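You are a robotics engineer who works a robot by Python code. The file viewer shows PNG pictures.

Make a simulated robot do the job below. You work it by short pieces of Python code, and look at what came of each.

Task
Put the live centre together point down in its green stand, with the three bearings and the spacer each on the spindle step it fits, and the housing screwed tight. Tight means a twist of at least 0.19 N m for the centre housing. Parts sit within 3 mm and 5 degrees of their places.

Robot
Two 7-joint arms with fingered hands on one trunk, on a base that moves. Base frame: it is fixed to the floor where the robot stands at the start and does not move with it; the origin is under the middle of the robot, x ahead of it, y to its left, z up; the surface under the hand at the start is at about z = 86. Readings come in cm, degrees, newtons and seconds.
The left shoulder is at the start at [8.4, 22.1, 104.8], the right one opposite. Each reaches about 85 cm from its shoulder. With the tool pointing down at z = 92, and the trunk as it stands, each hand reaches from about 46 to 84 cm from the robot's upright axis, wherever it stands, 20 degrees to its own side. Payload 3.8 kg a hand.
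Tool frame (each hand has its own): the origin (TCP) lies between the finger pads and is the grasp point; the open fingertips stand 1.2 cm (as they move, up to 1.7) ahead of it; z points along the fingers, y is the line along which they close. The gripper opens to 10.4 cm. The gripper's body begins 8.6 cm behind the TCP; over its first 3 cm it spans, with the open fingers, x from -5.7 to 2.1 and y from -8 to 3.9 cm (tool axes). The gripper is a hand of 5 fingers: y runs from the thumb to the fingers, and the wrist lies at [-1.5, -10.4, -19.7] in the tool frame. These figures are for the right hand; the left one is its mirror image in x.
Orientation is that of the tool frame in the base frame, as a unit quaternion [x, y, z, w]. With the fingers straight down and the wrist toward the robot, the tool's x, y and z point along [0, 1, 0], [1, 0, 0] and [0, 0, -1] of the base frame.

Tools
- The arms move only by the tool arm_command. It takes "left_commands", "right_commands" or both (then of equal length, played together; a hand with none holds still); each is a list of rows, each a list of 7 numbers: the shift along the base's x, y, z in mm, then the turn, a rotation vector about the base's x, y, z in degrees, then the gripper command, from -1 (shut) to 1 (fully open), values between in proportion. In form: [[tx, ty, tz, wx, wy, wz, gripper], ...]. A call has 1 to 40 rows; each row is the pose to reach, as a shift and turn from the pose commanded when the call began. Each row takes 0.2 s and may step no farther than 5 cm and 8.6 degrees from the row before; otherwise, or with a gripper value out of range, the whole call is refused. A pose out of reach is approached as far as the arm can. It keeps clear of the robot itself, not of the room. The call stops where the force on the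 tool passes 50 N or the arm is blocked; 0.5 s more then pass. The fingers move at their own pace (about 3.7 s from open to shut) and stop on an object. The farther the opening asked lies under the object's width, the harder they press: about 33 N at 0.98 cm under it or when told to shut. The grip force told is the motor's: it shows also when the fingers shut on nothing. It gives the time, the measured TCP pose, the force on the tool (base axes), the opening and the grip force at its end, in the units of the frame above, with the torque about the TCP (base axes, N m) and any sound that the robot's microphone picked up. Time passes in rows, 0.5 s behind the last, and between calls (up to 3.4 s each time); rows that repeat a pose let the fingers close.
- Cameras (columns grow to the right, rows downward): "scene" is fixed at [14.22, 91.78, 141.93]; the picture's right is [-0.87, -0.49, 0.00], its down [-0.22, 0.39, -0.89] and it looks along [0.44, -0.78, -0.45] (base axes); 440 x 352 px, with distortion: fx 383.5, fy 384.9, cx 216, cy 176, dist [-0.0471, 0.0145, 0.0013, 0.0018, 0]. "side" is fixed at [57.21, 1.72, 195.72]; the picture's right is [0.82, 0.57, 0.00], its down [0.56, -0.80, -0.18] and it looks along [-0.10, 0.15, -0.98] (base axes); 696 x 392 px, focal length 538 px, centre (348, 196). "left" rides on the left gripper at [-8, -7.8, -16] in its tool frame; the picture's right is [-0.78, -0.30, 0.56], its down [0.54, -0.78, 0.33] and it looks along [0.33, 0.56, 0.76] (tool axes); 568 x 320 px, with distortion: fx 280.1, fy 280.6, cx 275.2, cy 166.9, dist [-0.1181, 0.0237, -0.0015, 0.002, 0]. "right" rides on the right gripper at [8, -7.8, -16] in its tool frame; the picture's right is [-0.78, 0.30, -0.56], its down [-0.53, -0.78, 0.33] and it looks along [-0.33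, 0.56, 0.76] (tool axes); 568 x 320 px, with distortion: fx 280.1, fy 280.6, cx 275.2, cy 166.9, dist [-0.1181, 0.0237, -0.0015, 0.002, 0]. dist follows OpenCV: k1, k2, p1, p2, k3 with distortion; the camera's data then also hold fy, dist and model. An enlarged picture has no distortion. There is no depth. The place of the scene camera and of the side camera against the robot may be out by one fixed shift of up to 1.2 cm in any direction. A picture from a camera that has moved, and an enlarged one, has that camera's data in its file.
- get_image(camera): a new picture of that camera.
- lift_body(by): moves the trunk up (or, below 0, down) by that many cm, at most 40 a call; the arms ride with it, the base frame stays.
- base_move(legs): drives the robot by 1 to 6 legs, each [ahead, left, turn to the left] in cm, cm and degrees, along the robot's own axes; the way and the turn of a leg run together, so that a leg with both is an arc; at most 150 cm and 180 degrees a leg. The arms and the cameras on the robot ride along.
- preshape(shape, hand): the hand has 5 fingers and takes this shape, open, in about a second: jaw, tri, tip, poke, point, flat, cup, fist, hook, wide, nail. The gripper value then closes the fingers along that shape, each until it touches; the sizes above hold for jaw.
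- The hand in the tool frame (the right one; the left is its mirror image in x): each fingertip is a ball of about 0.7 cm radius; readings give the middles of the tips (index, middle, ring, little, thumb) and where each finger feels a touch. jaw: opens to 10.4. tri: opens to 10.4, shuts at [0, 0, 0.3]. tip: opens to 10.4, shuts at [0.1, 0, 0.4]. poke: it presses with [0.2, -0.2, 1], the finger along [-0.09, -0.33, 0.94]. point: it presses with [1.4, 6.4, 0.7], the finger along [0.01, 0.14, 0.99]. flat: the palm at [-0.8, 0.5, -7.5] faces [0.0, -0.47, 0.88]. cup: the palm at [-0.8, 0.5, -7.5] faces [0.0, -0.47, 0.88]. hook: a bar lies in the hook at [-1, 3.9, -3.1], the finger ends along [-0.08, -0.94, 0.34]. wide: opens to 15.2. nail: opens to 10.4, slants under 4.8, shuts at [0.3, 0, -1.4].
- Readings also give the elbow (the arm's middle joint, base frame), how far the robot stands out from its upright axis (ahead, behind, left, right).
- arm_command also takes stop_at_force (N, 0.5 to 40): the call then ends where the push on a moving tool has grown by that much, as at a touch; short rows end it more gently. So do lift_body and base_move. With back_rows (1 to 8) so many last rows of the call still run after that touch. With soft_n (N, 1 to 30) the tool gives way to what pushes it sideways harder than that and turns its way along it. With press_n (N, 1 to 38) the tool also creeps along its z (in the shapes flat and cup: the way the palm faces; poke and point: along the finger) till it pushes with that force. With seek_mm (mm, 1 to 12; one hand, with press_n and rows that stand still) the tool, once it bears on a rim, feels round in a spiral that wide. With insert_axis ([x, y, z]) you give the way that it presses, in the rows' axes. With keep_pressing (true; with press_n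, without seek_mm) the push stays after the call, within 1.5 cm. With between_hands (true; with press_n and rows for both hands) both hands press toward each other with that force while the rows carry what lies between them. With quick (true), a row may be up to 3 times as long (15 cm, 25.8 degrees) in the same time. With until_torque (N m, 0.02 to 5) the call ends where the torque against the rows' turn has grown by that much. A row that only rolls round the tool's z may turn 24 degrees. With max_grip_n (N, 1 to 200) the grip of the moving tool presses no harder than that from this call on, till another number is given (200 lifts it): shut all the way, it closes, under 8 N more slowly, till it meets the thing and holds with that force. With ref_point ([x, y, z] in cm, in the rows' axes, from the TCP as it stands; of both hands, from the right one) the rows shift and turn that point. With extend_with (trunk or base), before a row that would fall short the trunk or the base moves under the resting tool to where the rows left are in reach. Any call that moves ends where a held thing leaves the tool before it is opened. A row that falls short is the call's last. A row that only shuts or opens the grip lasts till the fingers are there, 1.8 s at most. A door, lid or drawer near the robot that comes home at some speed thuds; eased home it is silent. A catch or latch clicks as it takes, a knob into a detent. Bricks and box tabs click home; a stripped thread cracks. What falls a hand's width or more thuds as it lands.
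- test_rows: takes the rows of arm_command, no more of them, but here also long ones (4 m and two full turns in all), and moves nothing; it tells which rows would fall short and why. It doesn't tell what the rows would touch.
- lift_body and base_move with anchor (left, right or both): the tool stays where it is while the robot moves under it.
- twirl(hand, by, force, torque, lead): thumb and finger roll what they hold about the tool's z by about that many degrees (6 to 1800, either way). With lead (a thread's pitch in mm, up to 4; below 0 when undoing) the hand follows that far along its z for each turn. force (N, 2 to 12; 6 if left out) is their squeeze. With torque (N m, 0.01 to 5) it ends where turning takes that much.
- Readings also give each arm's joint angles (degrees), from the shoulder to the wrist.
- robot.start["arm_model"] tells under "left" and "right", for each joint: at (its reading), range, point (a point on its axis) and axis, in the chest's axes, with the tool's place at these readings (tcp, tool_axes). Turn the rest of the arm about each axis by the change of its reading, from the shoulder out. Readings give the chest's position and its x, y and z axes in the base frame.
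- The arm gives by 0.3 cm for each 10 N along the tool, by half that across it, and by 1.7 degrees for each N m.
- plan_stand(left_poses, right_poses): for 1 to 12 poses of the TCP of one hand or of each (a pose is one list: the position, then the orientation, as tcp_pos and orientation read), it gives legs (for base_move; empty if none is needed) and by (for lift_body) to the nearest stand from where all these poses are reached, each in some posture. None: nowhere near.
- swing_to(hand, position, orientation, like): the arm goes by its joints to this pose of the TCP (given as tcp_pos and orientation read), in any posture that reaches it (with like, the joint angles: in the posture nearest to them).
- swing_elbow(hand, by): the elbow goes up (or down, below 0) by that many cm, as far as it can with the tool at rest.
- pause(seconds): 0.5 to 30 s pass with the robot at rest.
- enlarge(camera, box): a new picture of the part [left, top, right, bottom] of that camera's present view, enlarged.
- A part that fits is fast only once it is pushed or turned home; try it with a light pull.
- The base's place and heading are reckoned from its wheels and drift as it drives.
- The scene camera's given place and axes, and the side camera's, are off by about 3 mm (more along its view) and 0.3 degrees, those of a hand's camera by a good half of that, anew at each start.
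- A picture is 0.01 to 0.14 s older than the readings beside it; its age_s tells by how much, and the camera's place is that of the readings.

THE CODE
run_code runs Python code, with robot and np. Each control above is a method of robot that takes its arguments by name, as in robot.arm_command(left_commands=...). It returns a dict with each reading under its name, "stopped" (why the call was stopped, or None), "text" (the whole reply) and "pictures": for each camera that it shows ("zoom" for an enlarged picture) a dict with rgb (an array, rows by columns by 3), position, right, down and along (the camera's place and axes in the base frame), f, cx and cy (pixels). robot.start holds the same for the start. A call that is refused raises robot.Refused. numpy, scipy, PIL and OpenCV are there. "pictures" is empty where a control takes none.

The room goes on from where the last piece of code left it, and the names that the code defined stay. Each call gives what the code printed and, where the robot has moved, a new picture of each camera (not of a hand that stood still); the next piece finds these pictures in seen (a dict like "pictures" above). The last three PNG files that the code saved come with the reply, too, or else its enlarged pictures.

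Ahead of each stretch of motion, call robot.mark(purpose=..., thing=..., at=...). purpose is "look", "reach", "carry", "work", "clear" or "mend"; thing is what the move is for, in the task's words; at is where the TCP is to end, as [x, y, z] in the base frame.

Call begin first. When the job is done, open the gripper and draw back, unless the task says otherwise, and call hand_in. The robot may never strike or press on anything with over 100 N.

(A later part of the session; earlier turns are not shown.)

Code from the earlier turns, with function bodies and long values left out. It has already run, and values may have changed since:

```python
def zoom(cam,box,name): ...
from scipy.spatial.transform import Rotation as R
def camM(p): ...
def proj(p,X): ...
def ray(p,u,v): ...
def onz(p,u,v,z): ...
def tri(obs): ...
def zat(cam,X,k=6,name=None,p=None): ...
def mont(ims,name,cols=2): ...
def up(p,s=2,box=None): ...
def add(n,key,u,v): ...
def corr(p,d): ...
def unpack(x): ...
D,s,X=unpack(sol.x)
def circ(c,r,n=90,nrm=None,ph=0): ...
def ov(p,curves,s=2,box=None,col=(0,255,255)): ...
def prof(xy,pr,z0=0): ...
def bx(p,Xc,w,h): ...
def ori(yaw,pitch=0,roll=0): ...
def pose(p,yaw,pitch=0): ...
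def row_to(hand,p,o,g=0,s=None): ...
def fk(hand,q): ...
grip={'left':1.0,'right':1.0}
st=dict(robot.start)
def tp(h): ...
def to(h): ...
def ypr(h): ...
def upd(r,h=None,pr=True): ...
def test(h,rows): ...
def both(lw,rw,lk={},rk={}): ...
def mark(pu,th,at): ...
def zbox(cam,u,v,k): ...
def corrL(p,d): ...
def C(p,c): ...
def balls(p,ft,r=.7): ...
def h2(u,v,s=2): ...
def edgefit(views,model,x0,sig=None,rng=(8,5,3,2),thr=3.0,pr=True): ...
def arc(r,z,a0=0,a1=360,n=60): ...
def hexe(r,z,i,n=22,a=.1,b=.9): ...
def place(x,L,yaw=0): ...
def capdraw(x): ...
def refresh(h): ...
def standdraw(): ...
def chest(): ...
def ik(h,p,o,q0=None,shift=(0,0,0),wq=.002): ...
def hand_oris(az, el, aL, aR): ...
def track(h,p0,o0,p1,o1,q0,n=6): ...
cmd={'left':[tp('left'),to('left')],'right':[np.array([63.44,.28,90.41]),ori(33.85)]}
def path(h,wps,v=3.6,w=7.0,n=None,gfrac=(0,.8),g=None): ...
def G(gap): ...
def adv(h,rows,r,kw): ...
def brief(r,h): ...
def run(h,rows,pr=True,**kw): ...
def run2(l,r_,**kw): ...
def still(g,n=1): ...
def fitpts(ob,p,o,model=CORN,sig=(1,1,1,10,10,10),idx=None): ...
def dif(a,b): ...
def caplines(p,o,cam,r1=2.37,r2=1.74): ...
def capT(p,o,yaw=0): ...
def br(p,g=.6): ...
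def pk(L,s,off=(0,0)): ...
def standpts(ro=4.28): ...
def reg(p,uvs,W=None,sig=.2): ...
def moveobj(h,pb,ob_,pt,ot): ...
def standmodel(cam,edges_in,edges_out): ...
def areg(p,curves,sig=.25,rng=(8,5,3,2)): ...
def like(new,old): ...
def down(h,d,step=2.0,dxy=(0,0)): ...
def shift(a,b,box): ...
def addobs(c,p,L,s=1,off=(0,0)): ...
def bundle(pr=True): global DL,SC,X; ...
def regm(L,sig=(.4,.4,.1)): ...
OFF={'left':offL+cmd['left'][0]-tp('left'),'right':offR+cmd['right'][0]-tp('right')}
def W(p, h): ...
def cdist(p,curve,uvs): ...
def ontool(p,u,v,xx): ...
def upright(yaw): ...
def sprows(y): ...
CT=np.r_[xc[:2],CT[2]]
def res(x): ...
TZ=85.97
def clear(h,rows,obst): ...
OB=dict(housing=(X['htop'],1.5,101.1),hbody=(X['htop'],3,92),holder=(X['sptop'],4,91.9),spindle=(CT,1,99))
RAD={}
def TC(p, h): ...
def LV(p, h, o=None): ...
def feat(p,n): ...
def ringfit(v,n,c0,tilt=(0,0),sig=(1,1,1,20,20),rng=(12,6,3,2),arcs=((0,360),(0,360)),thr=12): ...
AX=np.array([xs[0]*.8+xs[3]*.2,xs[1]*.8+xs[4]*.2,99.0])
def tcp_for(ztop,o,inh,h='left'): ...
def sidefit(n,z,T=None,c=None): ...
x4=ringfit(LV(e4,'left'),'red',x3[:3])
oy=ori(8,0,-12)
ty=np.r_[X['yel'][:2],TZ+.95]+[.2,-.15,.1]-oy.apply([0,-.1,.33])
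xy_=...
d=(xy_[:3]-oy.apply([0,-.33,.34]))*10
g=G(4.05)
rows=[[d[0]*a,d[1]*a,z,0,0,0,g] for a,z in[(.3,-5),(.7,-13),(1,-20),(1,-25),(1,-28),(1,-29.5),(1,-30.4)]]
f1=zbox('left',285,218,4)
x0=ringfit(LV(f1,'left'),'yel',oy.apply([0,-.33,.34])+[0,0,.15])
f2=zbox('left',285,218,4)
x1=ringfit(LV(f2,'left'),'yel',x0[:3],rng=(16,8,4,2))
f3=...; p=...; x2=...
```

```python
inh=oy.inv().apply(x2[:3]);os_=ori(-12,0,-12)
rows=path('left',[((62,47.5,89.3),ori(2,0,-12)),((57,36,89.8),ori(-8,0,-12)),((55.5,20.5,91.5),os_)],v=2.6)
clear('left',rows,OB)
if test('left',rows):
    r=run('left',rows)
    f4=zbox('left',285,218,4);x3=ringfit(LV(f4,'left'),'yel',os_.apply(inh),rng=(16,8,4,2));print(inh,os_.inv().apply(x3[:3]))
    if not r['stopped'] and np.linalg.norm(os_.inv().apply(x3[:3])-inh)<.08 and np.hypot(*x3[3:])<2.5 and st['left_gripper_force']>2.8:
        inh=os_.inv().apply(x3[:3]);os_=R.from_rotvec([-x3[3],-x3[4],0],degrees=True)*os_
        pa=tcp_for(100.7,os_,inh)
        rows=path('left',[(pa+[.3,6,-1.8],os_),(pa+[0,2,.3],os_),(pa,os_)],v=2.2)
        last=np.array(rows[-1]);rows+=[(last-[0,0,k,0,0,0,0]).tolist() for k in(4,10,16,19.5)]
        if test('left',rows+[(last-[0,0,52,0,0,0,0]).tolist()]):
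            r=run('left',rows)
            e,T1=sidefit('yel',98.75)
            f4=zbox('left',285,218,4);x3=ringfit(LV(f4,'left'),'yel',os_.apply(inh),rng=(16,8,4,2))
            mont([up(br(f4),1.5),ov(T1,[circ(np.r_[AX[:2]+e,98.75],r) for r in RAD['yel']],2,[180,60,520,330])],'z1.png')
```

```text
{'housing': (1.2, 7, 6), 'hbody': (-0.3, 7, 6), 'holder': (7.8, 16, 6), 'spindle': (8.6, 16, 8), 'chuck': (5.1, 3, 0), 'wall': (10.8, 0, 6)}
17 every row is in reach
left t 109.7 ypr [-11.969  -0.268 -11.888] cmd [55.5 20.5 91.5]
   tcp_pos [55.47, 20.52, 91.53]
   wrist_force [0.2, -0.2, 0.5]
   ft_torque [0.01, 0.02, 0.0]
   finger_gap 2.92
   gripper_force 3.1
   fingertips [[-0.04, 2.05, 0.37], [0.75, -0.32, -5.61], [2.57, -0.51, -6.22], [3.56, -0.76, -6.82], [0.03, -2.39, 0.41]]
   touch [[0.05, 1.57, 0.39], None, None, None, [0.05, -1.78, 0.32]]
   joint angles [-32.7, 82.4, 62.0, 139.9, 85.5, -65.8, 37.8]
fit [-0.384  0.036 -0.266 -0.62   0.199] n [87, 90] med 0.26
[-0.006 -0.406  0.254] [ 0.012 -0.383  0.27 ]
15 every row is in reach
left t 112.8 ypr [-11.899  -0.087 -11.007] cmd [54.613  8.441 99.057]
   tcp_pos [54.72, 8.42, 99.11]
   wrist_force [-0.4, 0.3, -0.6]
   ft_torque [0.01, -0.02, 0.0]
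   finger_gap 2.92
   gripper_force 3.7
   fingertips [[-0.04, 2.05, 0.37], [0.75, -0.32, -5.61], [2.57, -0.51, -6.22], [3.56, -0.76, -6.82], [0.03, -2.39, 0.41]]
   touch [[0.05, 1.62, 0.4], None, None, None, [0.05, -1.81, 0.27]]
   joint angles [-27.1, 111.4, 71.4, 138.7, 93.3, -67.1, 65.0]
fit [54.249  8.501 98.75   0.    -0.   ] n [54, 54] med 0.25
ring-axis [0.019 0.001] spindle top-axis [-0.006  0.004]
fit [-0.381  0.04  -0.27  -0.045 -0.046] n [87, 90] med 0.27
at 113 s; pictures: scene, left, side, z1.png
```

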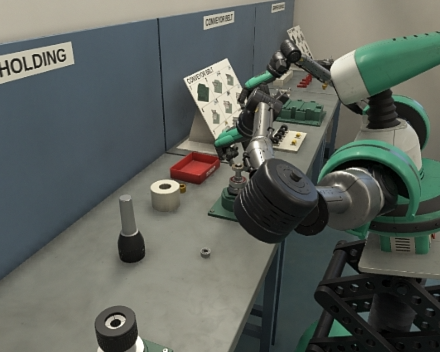

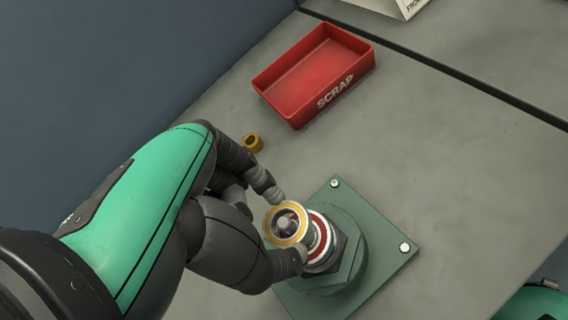

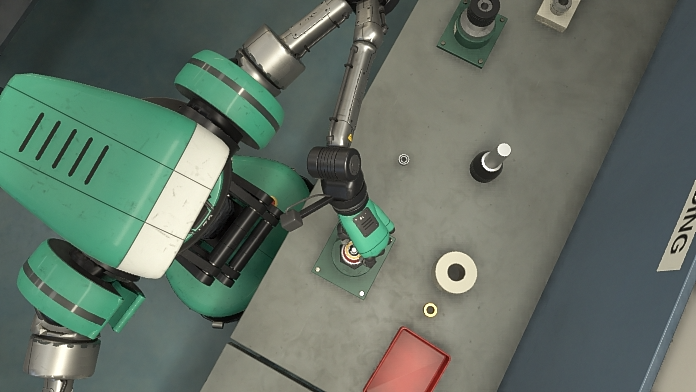

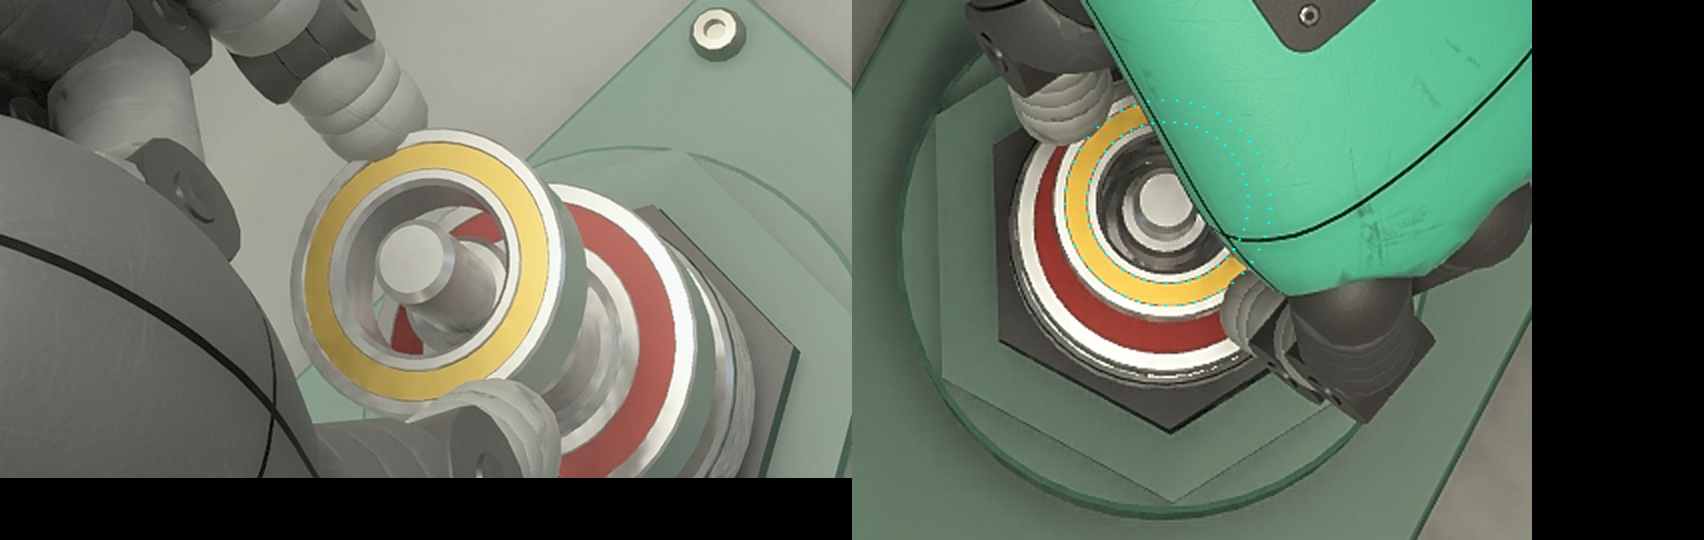

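```python
mark('work','middle (yellow) bearing',cmd['left'][0]-[0,0,3.05])
rows=[[-e[0]*10,-e[1]*10,-z,0,0,0,-1] for z in(4,9,14,18,20.5,22.5,24.5,26.5,28.5,30,31)]
r=run('left',rows,stop_at_force=2.5)
e,T1=sidefit('yel',95.72)
f4=zbox('left',285,218,4);x4=ringfit(LV(f4,'left'),'yel',x3[:3],rng=(16,8,4,2))
S1=C(zat('scene',CT+[0,0,3],6),'scene')
mont([up(br(f4),1.5),up(T1,2,[180,60,520,330]),ov(br(S1),[circ(AX-[0,0,3.28],1.75),circ(AX-[0,0,4.28],1.75)],3,[110,70,330,270])],'z1.png',2)
```

```text
left t 115.2 ypr [-12.051  -0.191 -11.077] cmd [54.594  8.44  95.957]
   tcp_pos [54.57, 8.37, 96.06]
   wrist_force [0.2, -0.7, 0.2]
   ft_torque [0.01, -0.01, 0.01]
   finger_gap 2.92
   gripper_force 3.4
   fingertips [[-0.04, 2.05, 0.37], [0.75, -0.32, -5.61], [2.57, -0.51, -6.22], [3.56, -0.76, -6.82], [0.1, -2.37, 0.29]]
   touch [[-0.03, 1.59, 0.51], None, None, None, [-0.01, -1.77, 0.34]]
   joint angles [-31.7, 110.1, 70.3, 141.5, 86.9, -65.1, 67.3]
fit [54.247  8.53  95.72  -0.    -0.   ] n [52, 52] med 0.45
ring-axis [0.017 0.03 ] spindle top-axis [-0.007  0.005]
fit [-0.368  0.085 -0.217 -1.07   0.429] n [72, 69] med 0.45
at 115 s; pictures: scene, left, side, z1.png
```

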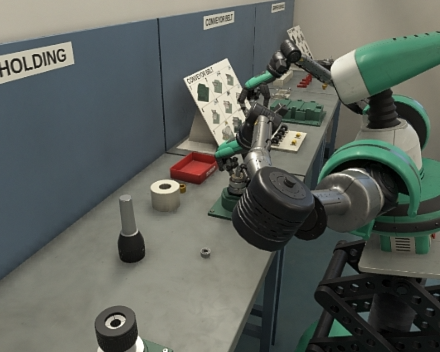

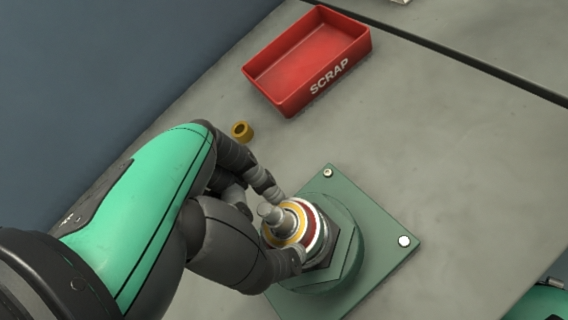

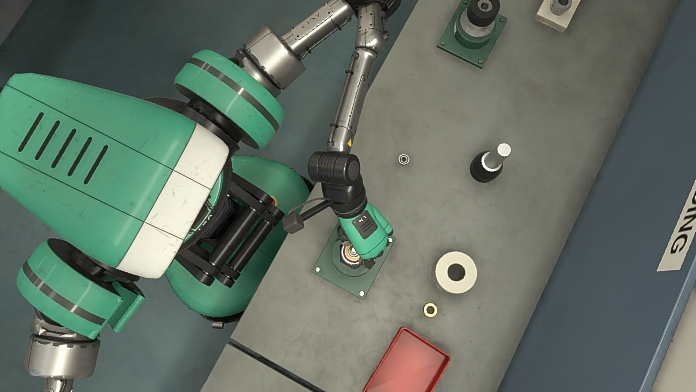

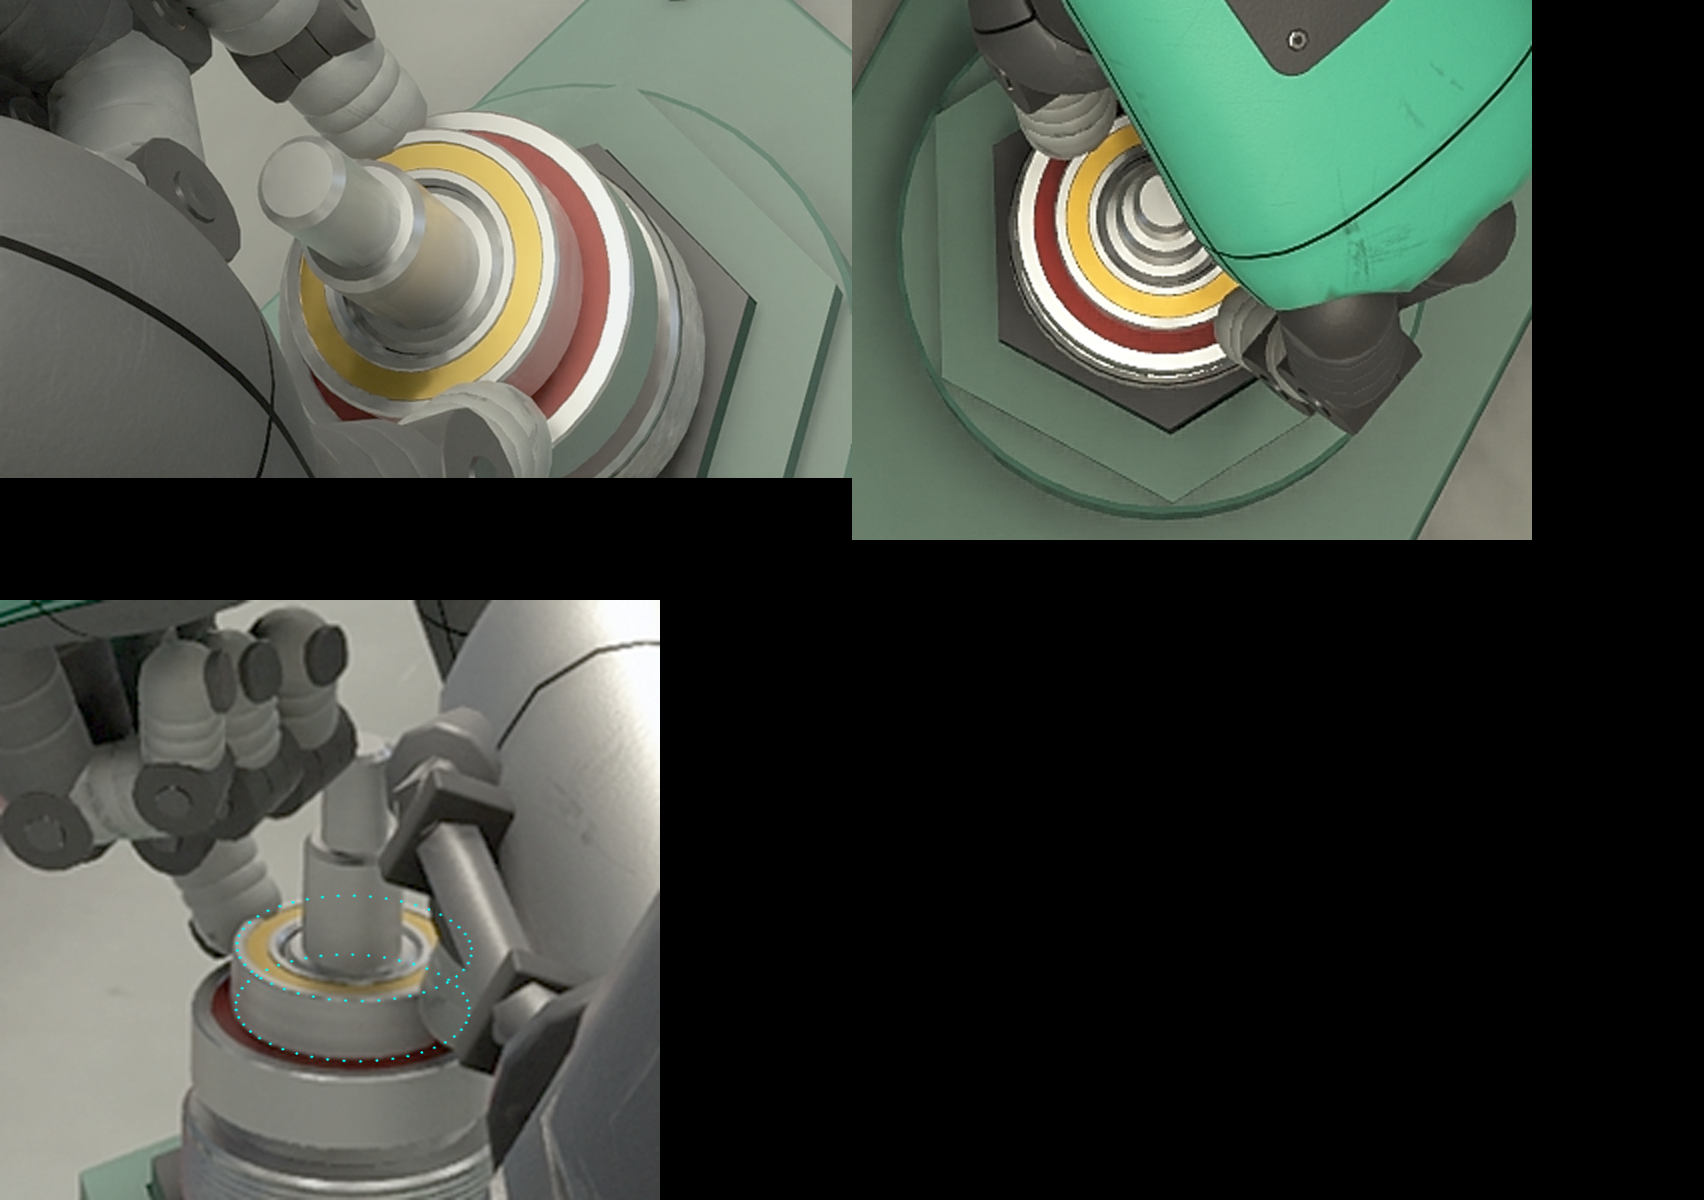

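```python
osm=ori(-40,0,-12);tsm=np.r_[X['small'][:2],TZ+.95]+[.05,-.05,.1]-osm.apply([0,-.33,.34])
osp=ori(30,0,13);OFF['right']=np.array([0,-.3,0]);tsp=np.r_[X['spacer'][:2],TZ+1.25]+OFF['right']-osp.apply([0,-.15,.34])
def plan():
    p=cmd['left'][0]
    return both([(p+[.3,1.5,4.6],None),((52.5,23,99),ori(-32,0,-12)),(tsm+[0,0,2.8],osm)],[(tsp+[-2,-9,10],ori(25,0,10)),(tsp+[0,0,3.0],osp)],lk=dict(g=G(3.2),gfrac=(.35,.85)),rk=dict(g=G(3.7),gfrac=(0,.6),v=3.2))
l,r_=plan()
t=robot.test_rows(left_commands=l+[(np.array(l[-1])-[0,0,31,0,0,0,0]).tolist()],right_commands=r_+[(np.array(r_[-1])-[0,0,31,0,0,0,0]).tolist()])['text'];print(len(l),t[:250])
clear('left',l[4:],OB);clear('right',r_+[(np.array(r_[-1])-[0,0,31,0,0,0,0]).tolist()],OB)
if t.startswith('every'):
    mark('clear','middle (yellow) bearing',cmd['left'][0]+[0,1.5,4.6])
    r=run('left',[[0,1,0,0,0,0,G(4.4)]]*3,pr=False)
    mark('reach','spacer',tsp)
    upd(robot.preshape(shape='tip',hand='right'),'right',False);grip['right']=G(st['right_finger_gap'])
    l,r_=plan();r=run2(l,r_)
    g0=zbox('right',252,228,5);vR=LV(g0,'right');c=X['spacer']+OFF['right']-cmd['right'][0]
    h0=zbox('left',300,230,5);vL=LV(h0,'left');c2=X['small']+[.05,-.05,.05]-cmd['left'][0]
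    mont([ov(br(vR),[circ(c,r) for r in RAD['spacer']],1.5),ov(br(vL),[circ(c2,r) for r in RAD['small']],1.5),up(br(zat('scene',CT+[0,0,3],6)),2,[110,70,330,300]),zat('side',CT+[0,0,3],6)],'z1.png')
```

```text
14 every row is in reach
left fingertips at the last pose, as now bent (base frame): [[53.3, 29.1, 86.6], [52.8, 32.2, 92.2], [53.8, 33.7, 92.6], [54.4, 34.8, 92.9], [50.0, 32.1, 86.7]]
right fingertips at the last pose, as now bent (base frame): [[74.8
{'housing': (7.7, 9, 4), 'hbody': (6.9, 9, 5), 'holder': (12.9, 0, 6), 'spindle': (2.4, 0, 8), 'chuck': (13.7, 9, 1), 'wall': (29.5, 9, 4)}
{'housing': (27.4, 14, 9), 'hbody': (26.0, 13, 6), 'holder': (2.2, 13, 6), 'spindle': (8.1, 14, 9), 'chuck': (50.4, 14, 9), 'wall': (12.0, 14, 4)}
left t 121.6 ypr [-39.649  -0.036 -12.068] cmd [51.759 30.561 90.153]
   tcp_pos [51.88, 30.58, 90.18]
   wrist_force [-0.6, 0.2, -0.2]
   ft_torque [-0.03, 0.0, 0.0]
   finger_gap 3.23
   gripper_force 0.1
   fingertips [[0.01, 2.3, 0.29], [0.77, -0.48, -4.79], [2.46, -0.68, -5.56], [3.52, -0.82, -6.16], [0.08, -2.4, 0.35]]
   joint angles [-32.9, 69.6, 64.6, 124.1, 110.0, -78.6, -17.6]
right t 121.6 ypr [30.081 -0.251 13.132] cmd [72.948  8.086 90.551]
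   tcp_pos [72.95, 8.17, 90.45]
   wrist_force [0.4, -0.5, -0.4]
   ft_torque [0.02, -0.01, 0.01]
   finger_gap 3.68
   gripper_force 0.0
   fingertips [[0.1, 2.47, 0.45], [-0.95, -0.39, -4.7], [-2.5, -0.81, -5.58], [-3.59, -0.77, -6.26], [0.01, -2.71, 0.34]]
   joint angles [96.1, 13.7, -69.8, 81.1, -113.7, 68.5, -141.1]
at 122 s; pictures: scene, right, left, side, z1.png
```

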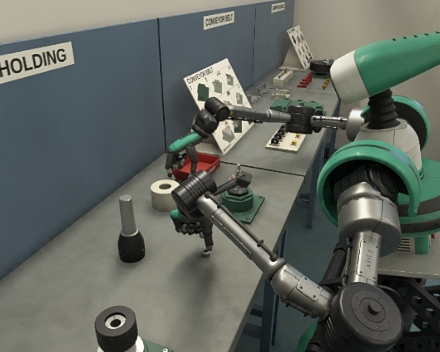

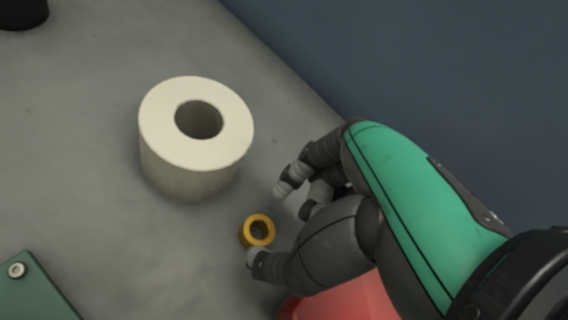

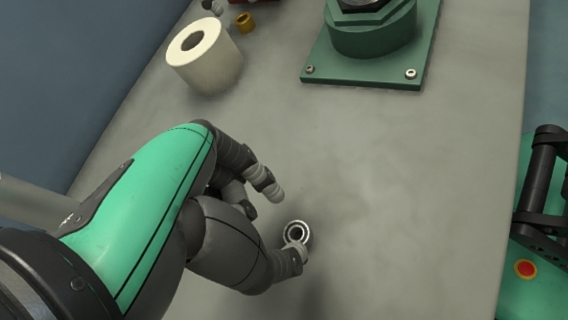

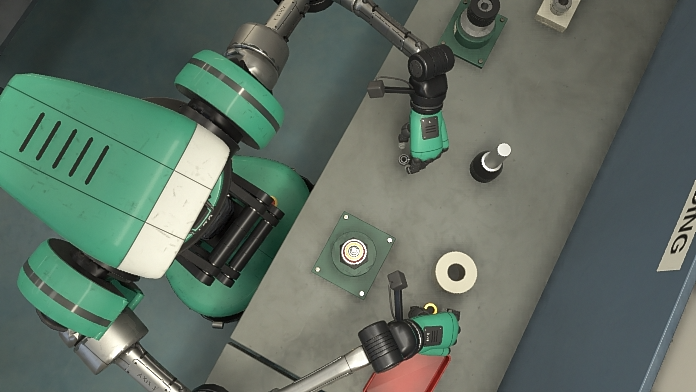

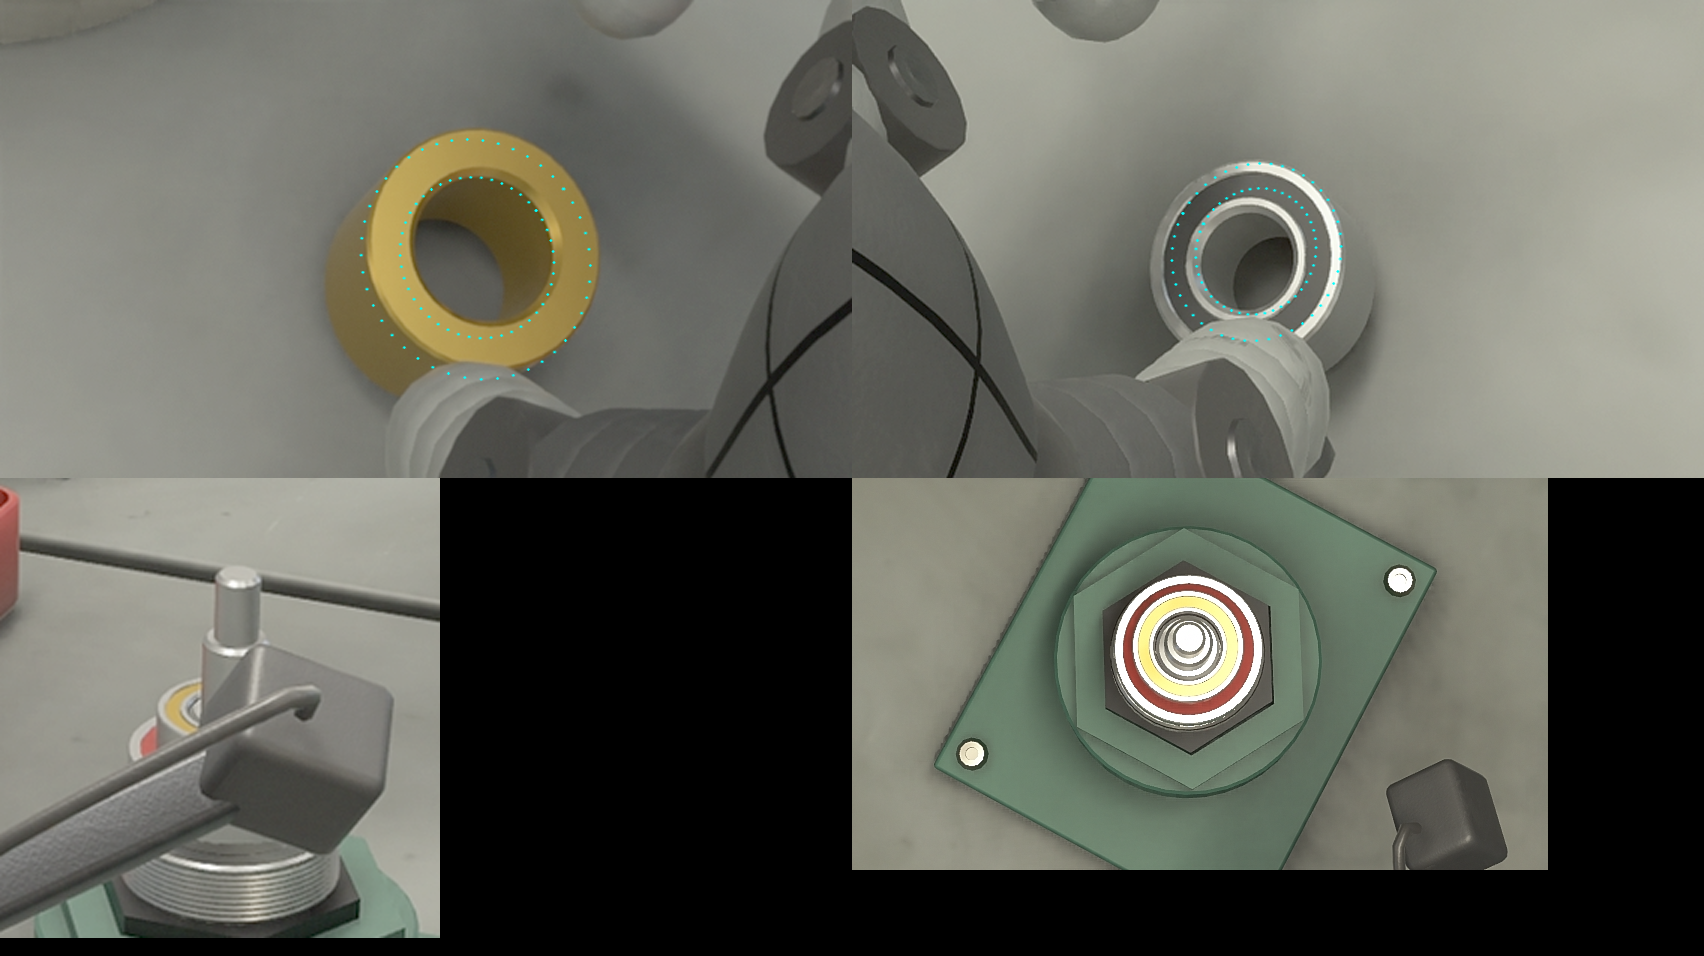

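```python
c=onz(vR,*h2(485,248,1.5),c[2]);print(c+cmd['right'][0]-X['spacer'])
q=cmd['right'][0]+c-[0,0,.55]-osp.apply([.03,-.2,.37]);print(q-cmd['right'][0])
r=run('right',path('right',[(q+[0,0,1.5],None),(q,None)],n=5,g=G(3.25)),stop_at_force=3)
g1=zbox('right',265,218,4);v=LV(g1,'right');ftr=osp.apply(np.array(st['right_fingertips']))
vl=LV(zbox('left',285,218,4),'left');ftl=osm.apply(np.array(st['left_fingertips']))
cc=osp.apply([.03,-.2,.37])+[0,0,.55]
mont([ov(br(v),balls(v,ftr[[0,4]],.66)+[circ(cc,r) for r in RAD['spacer']],1.5),ov(br(vl),balls(vl,ftl[[0,4]],.66),1.5),up(br(zat('side',X['spacer'],6)),2.5,[200,90,540,300]),up(br(zbox('left',243,20,5)),1.5)],'z1.png')
```

```text
[ 0.121 -0.285  0.   ]
[ 0.182  0.009 -2.96 ]
right t 123.4 ypr [29.938 -0.119 13.334] cmd [73.13   8.095 87.591]
   tcp_pos [73.07, 8.14, 87.45]
   wrist_force [-0.1, -0.3, -0.7]
   ft_torque [-0.02, -0.05, 0.0]
   finger_gap 3.32
   gripper_force 0.0
   fingertips [[0.02, 2.38, 0.46], [-0.95, -0.39, -4.7], [-2.49, -0.66, -5.52], [-3.65, -0.81, -6.12], [0.06, -2.36, 0.24]]
   joint angles [93.6, 14.2, -71.5, 81.2, -115.4, 65.9, -141.1]
at 123 s; pictures: scene, right, side, z1.png
```

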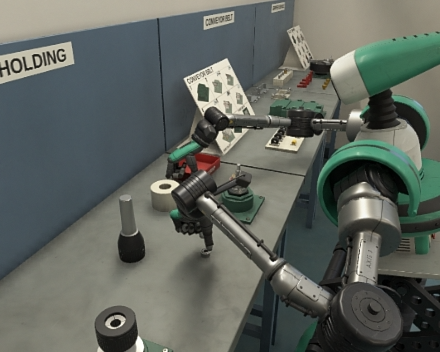

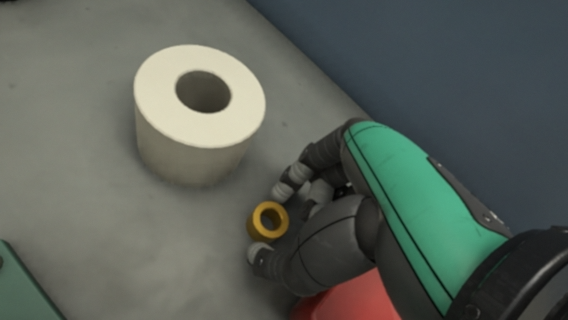

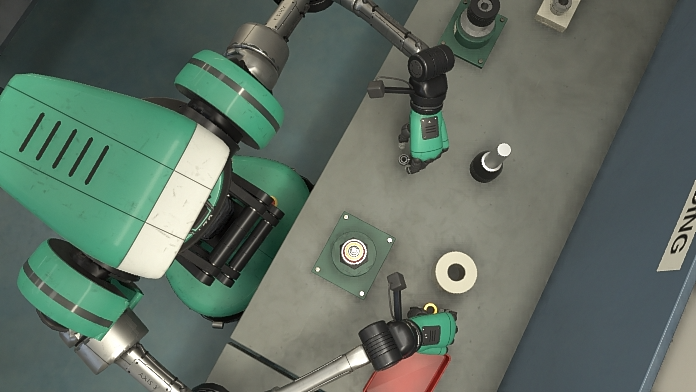

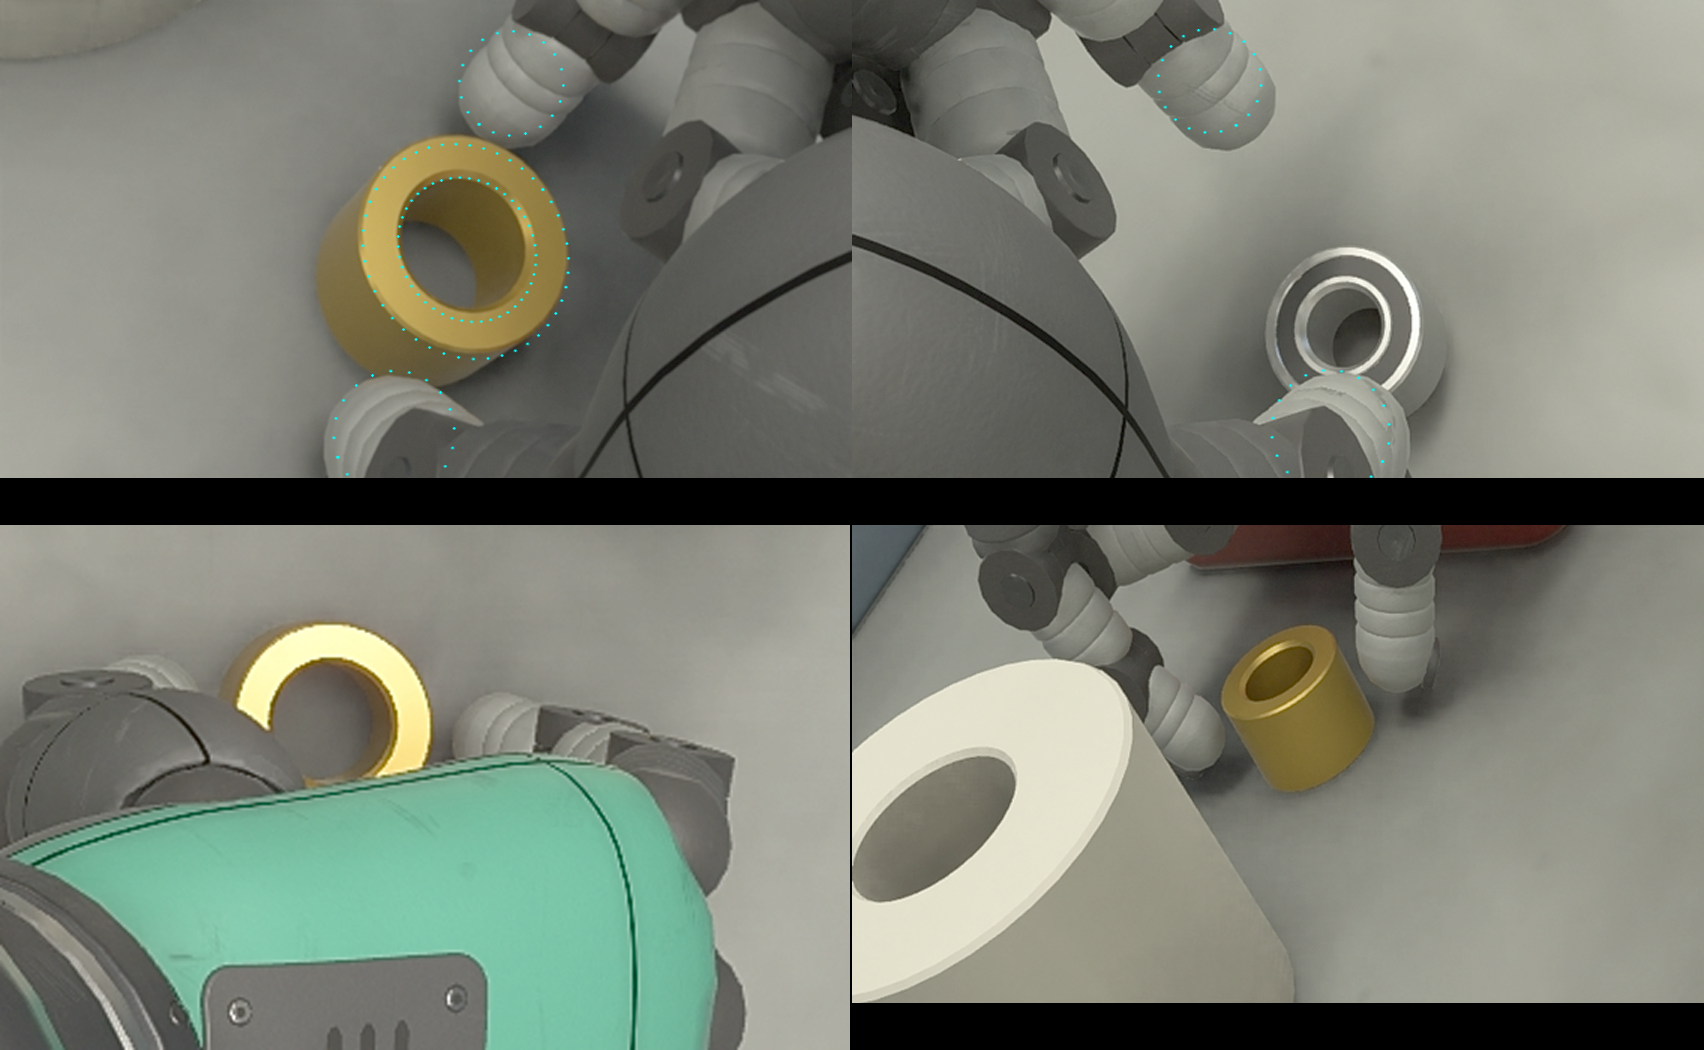

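```python
def spfit(v,c0,tilt=(0,0),sig=(1,1,1,20,20),rng=(10,5,3,2),pr=True):
    az=np.degrees(np.arctan2(*(v['position']-c0)[1::-1]))
    f=feat(v,'spacer');b=dict(v,rgb=np.repeat(v['rgb'][...,:1].astype(float),3,-1)*1.5)
    def model(x,k):
        if k==0: return [(place(x,arc(1.29,-.04,az+95,az+265,60)),-1),(place(x,arc(1.29,-HS+.04,az-80,az+80,60)),-1)]
        return [(place(x,arc(.835,0,az-70,az+70,50)),1)]
    return edgefit([f,b],model,np.r_[c0,tilt],sig=sig,rng=rng,thr=10,pr=pr)
def spdraw(x): return [place(x,circ([0,0,z],r)) for z,r in[(-.04,1.29),(-HS+.04,1.29),(0,.835)]]
HS=1.8
x0=spfit(LV(g1,'right'),cc)
r=run('right',still(-1,6),max_grip_n=6)
g2=zbox('right',265,218,4);x1=spfit(LV(g2,'right'),x0[:3],rng=(16,8,4,2));g3=g2;x2=x1
if 1.7<st['right_finger_gap']<2.7 and np.hypot(*(x1-x0)[3:])<4:
    mark('carry','spacer',AX-[0,0,1.7])
    r=run('right',path('right',[(cmd['right'][0]+[0,0,1.5],None)],n=4))
    g3=zbox('right',265,218,4);x2=spfit(LV(g3,'right'),x1[:3])
mont([ov(br(LV(g1,'right')),spdraw(x0),1.5),ov(br(LV(g3,'right')),spdraw(x2),1.5),up(br(zat('side',X['spacer'],6)),2.5,[200,90,540,300]),up(br(zbox('left',243,20,5)),1.5)],'z1.png')
```

```text
fit [-0.235  0.084  0.307 -0.293 -0.747] n [60, 44, 50] med 0.22
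right t 125.4 ypr [29.943 -0.078 13.178] cmd [73.13   8.095 87.591]
   tcp_pos [73.06, 8.17, 87.44]
   wrist_force [-0.2, 0.6, -0.2]
   mean force [0.13, 0.22, 0.04]
   ft_torque [0.01, 0.01, 0.01]
   finger_gap 2.33
   gripper_force 6.0
   fingertips [[0.03, 1.71, 0.43], [-0.78, -0.34, -5.69], [-2.5, -0.58, -6.4], [-3.73, -0.62, -6.9], [0.04, -1.88, 0.24]]
   touch [[-0.02, 1.17, 0.27], None, None, None, [0.08, -1.26, 0.38]]
   joint angles [93.6, 14.2, -71.5, 81.2, -115.4, 65.8, -141.1]
fit [-0.29   0.02   0.316 -0.265 -1.494] n [60, 33, 50] med 0.23
right t 126.5 ypr [29.943 -0.078 13.178] cmd [73.13   8.095 89.091]
   tcp_pos [73.24, 8.2, 89.12]
   wrist_force [0.1, 0.4, -0.5]
   ft_torque [0.02, -0.02, 0.01]
   finger_gap 2.32
   gripper_force 5.8
   fingertips [[0.03, 1.71, 0.43], [-0.82, -0.28, -5.84], [-2.44, -0.53, -6.5], [-3.64, -0.63, -6.96], [0.04, -1.88, 0.24]]
   touch [[0.06, 1.16, 0.41], None, None, None, [0.12, -1.32, 0.32]]
   joint angles [95.0, 13.9, -70.7, 80.9, -114.3, 67.2, -141.2]
fit [-0.274  0.035  0.314 -0.316 -1.163] n [60, 33, 50] med 0.23
at 127 s; pictures: scene, right, side, z1.png
```

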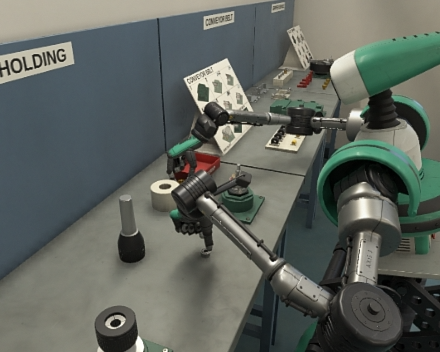

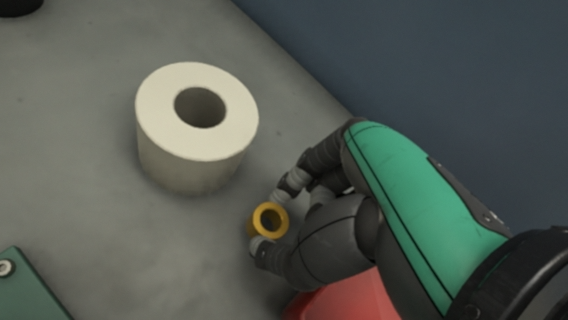

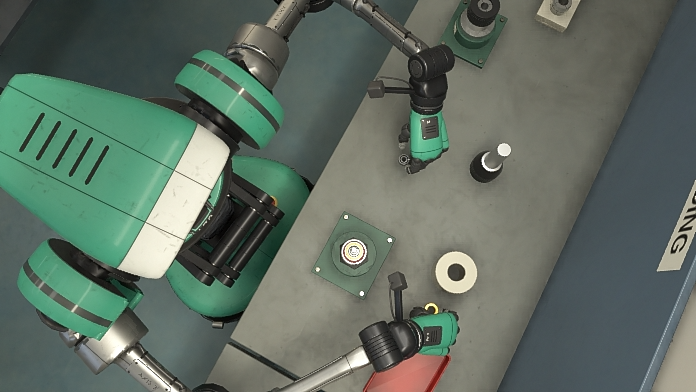

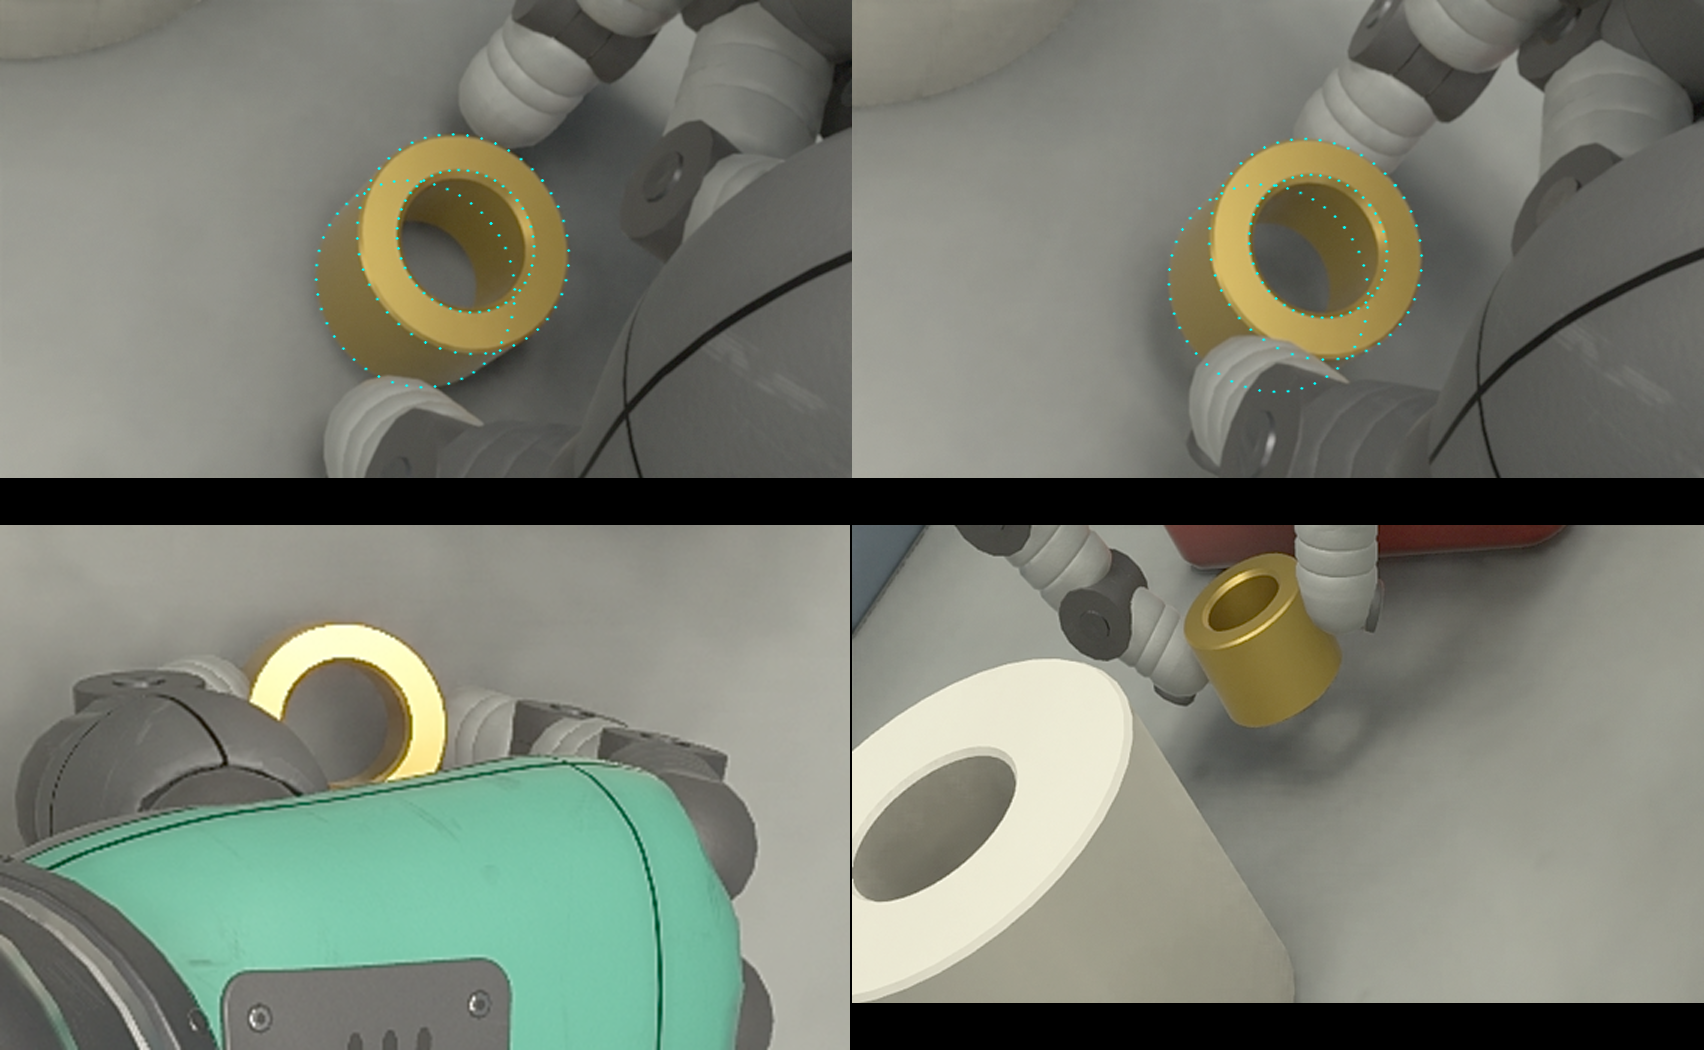

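```python
inR=osp.inv().apply(x2[:3]);OFF['right']=np.array([73.13,8.095,87.591])+x0[:3]-X['spacer']+[-.05,.1,0];print(OFF['right'])
o2=ori(25,0,13);pa=tcp_for(101.2,o2,inR,'right');p=cmd['right'][0]
rows=path('right',[(p+[-4,-.3,4.5],None),(pa+[6,0,-.3],o2),(pa+[1.6,0,.4],o2),(pa,o2)],v=2.3)
clear('right',rows,OB)
if test('right',rows+[(np.array(rows[-1])-[0,0,38,0,0,0,0]).tolist()]):
    r=run('right',rows)
    g4=zbox('right',258,224,4);v=LV(g4,'right');x3=spfit(v,o2.apply(inR))
    rel=AX+OFF['right']-cmd['right'][0];xy2=ringfit(v,'yel',rel-[0,0,3.28],sig=(1,1,1,.02,.02),rng=(12,6,3,2));xr2=ringfit(v,'red',rel-[0,0,4.28],sig=(1,1,1,.02,.02),rng=(12,6,3,2));print(rel)
    T1=C(zat('side',CT+[0,0,3],6),'side');S1=C(zat('scene',AX,6),'scene');xw=np.r_[AX[:2],101.2,0,0]
    mont([ov(br(v),spdraw(x3)+[place(xr2,circ([0,0,0],r)) for r in RAD['red']]+[place(xy2,circ([0,0,0],r)) for r in RAD['yel']],1.5),ov(T1,spdraw(xw)[::2],3,[230,80,480,280]),ov(br(S1),spdraw(xw),4,[130,80,310,230])],'z1.png')
```

```text
[ 0.065 -0.098  0.111]
{'housing': (25.9, 7, 6), 'hbody': (25.4, 4, 6), 'holder': (1.9, 1, 6), 'spindle': (-0.4, 12, 8), 'chuck': (47.6, 12, 6), 'wall': (12.3, 0, 4)}
14 every row is in reach
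right t 129.4 ypr [24.967 -0.175 13.182] cmd [ 54.565   8.343 100.997]
   tcp_pos [54.55, 8.3, 100.97]
   wrist_force [-0.1, -0.2, -0.3]
   ft_torque [0.01, 0.0, 0.01]
   finger_gap 2.32
   gripper_force 6.2
   fingertips [[0.03, 1.71, 0.43], [-0.82, -0.28, -5.84], [-2.44, -0.53, -6.5], [-3.64, -0.63, -6.96], [0.04, -1.88, 0.24]]
   touch [[0.03, 1.17, 0.37], None, None, None, [0.03, -1.25, 0.3]]
   joint angles [105.8, 17.2, -63.8, 115.2, -110.3, 90.4, -107.2]
fit [-0.218  0.063  0.204 -0.19  -1.613] n [60, 28, 50] med 0.25
fit [-0.144 -0.001 -5.248 -0.     0.   ] n [44, 43] med 0.23
fit [-0.622 -0.058 -5.112  0.    -0.001] n [18, 24] med 0.36
[-0.27   0.058 -1.886]
at 129 s; pictures: scene, right, side, z1.png
```

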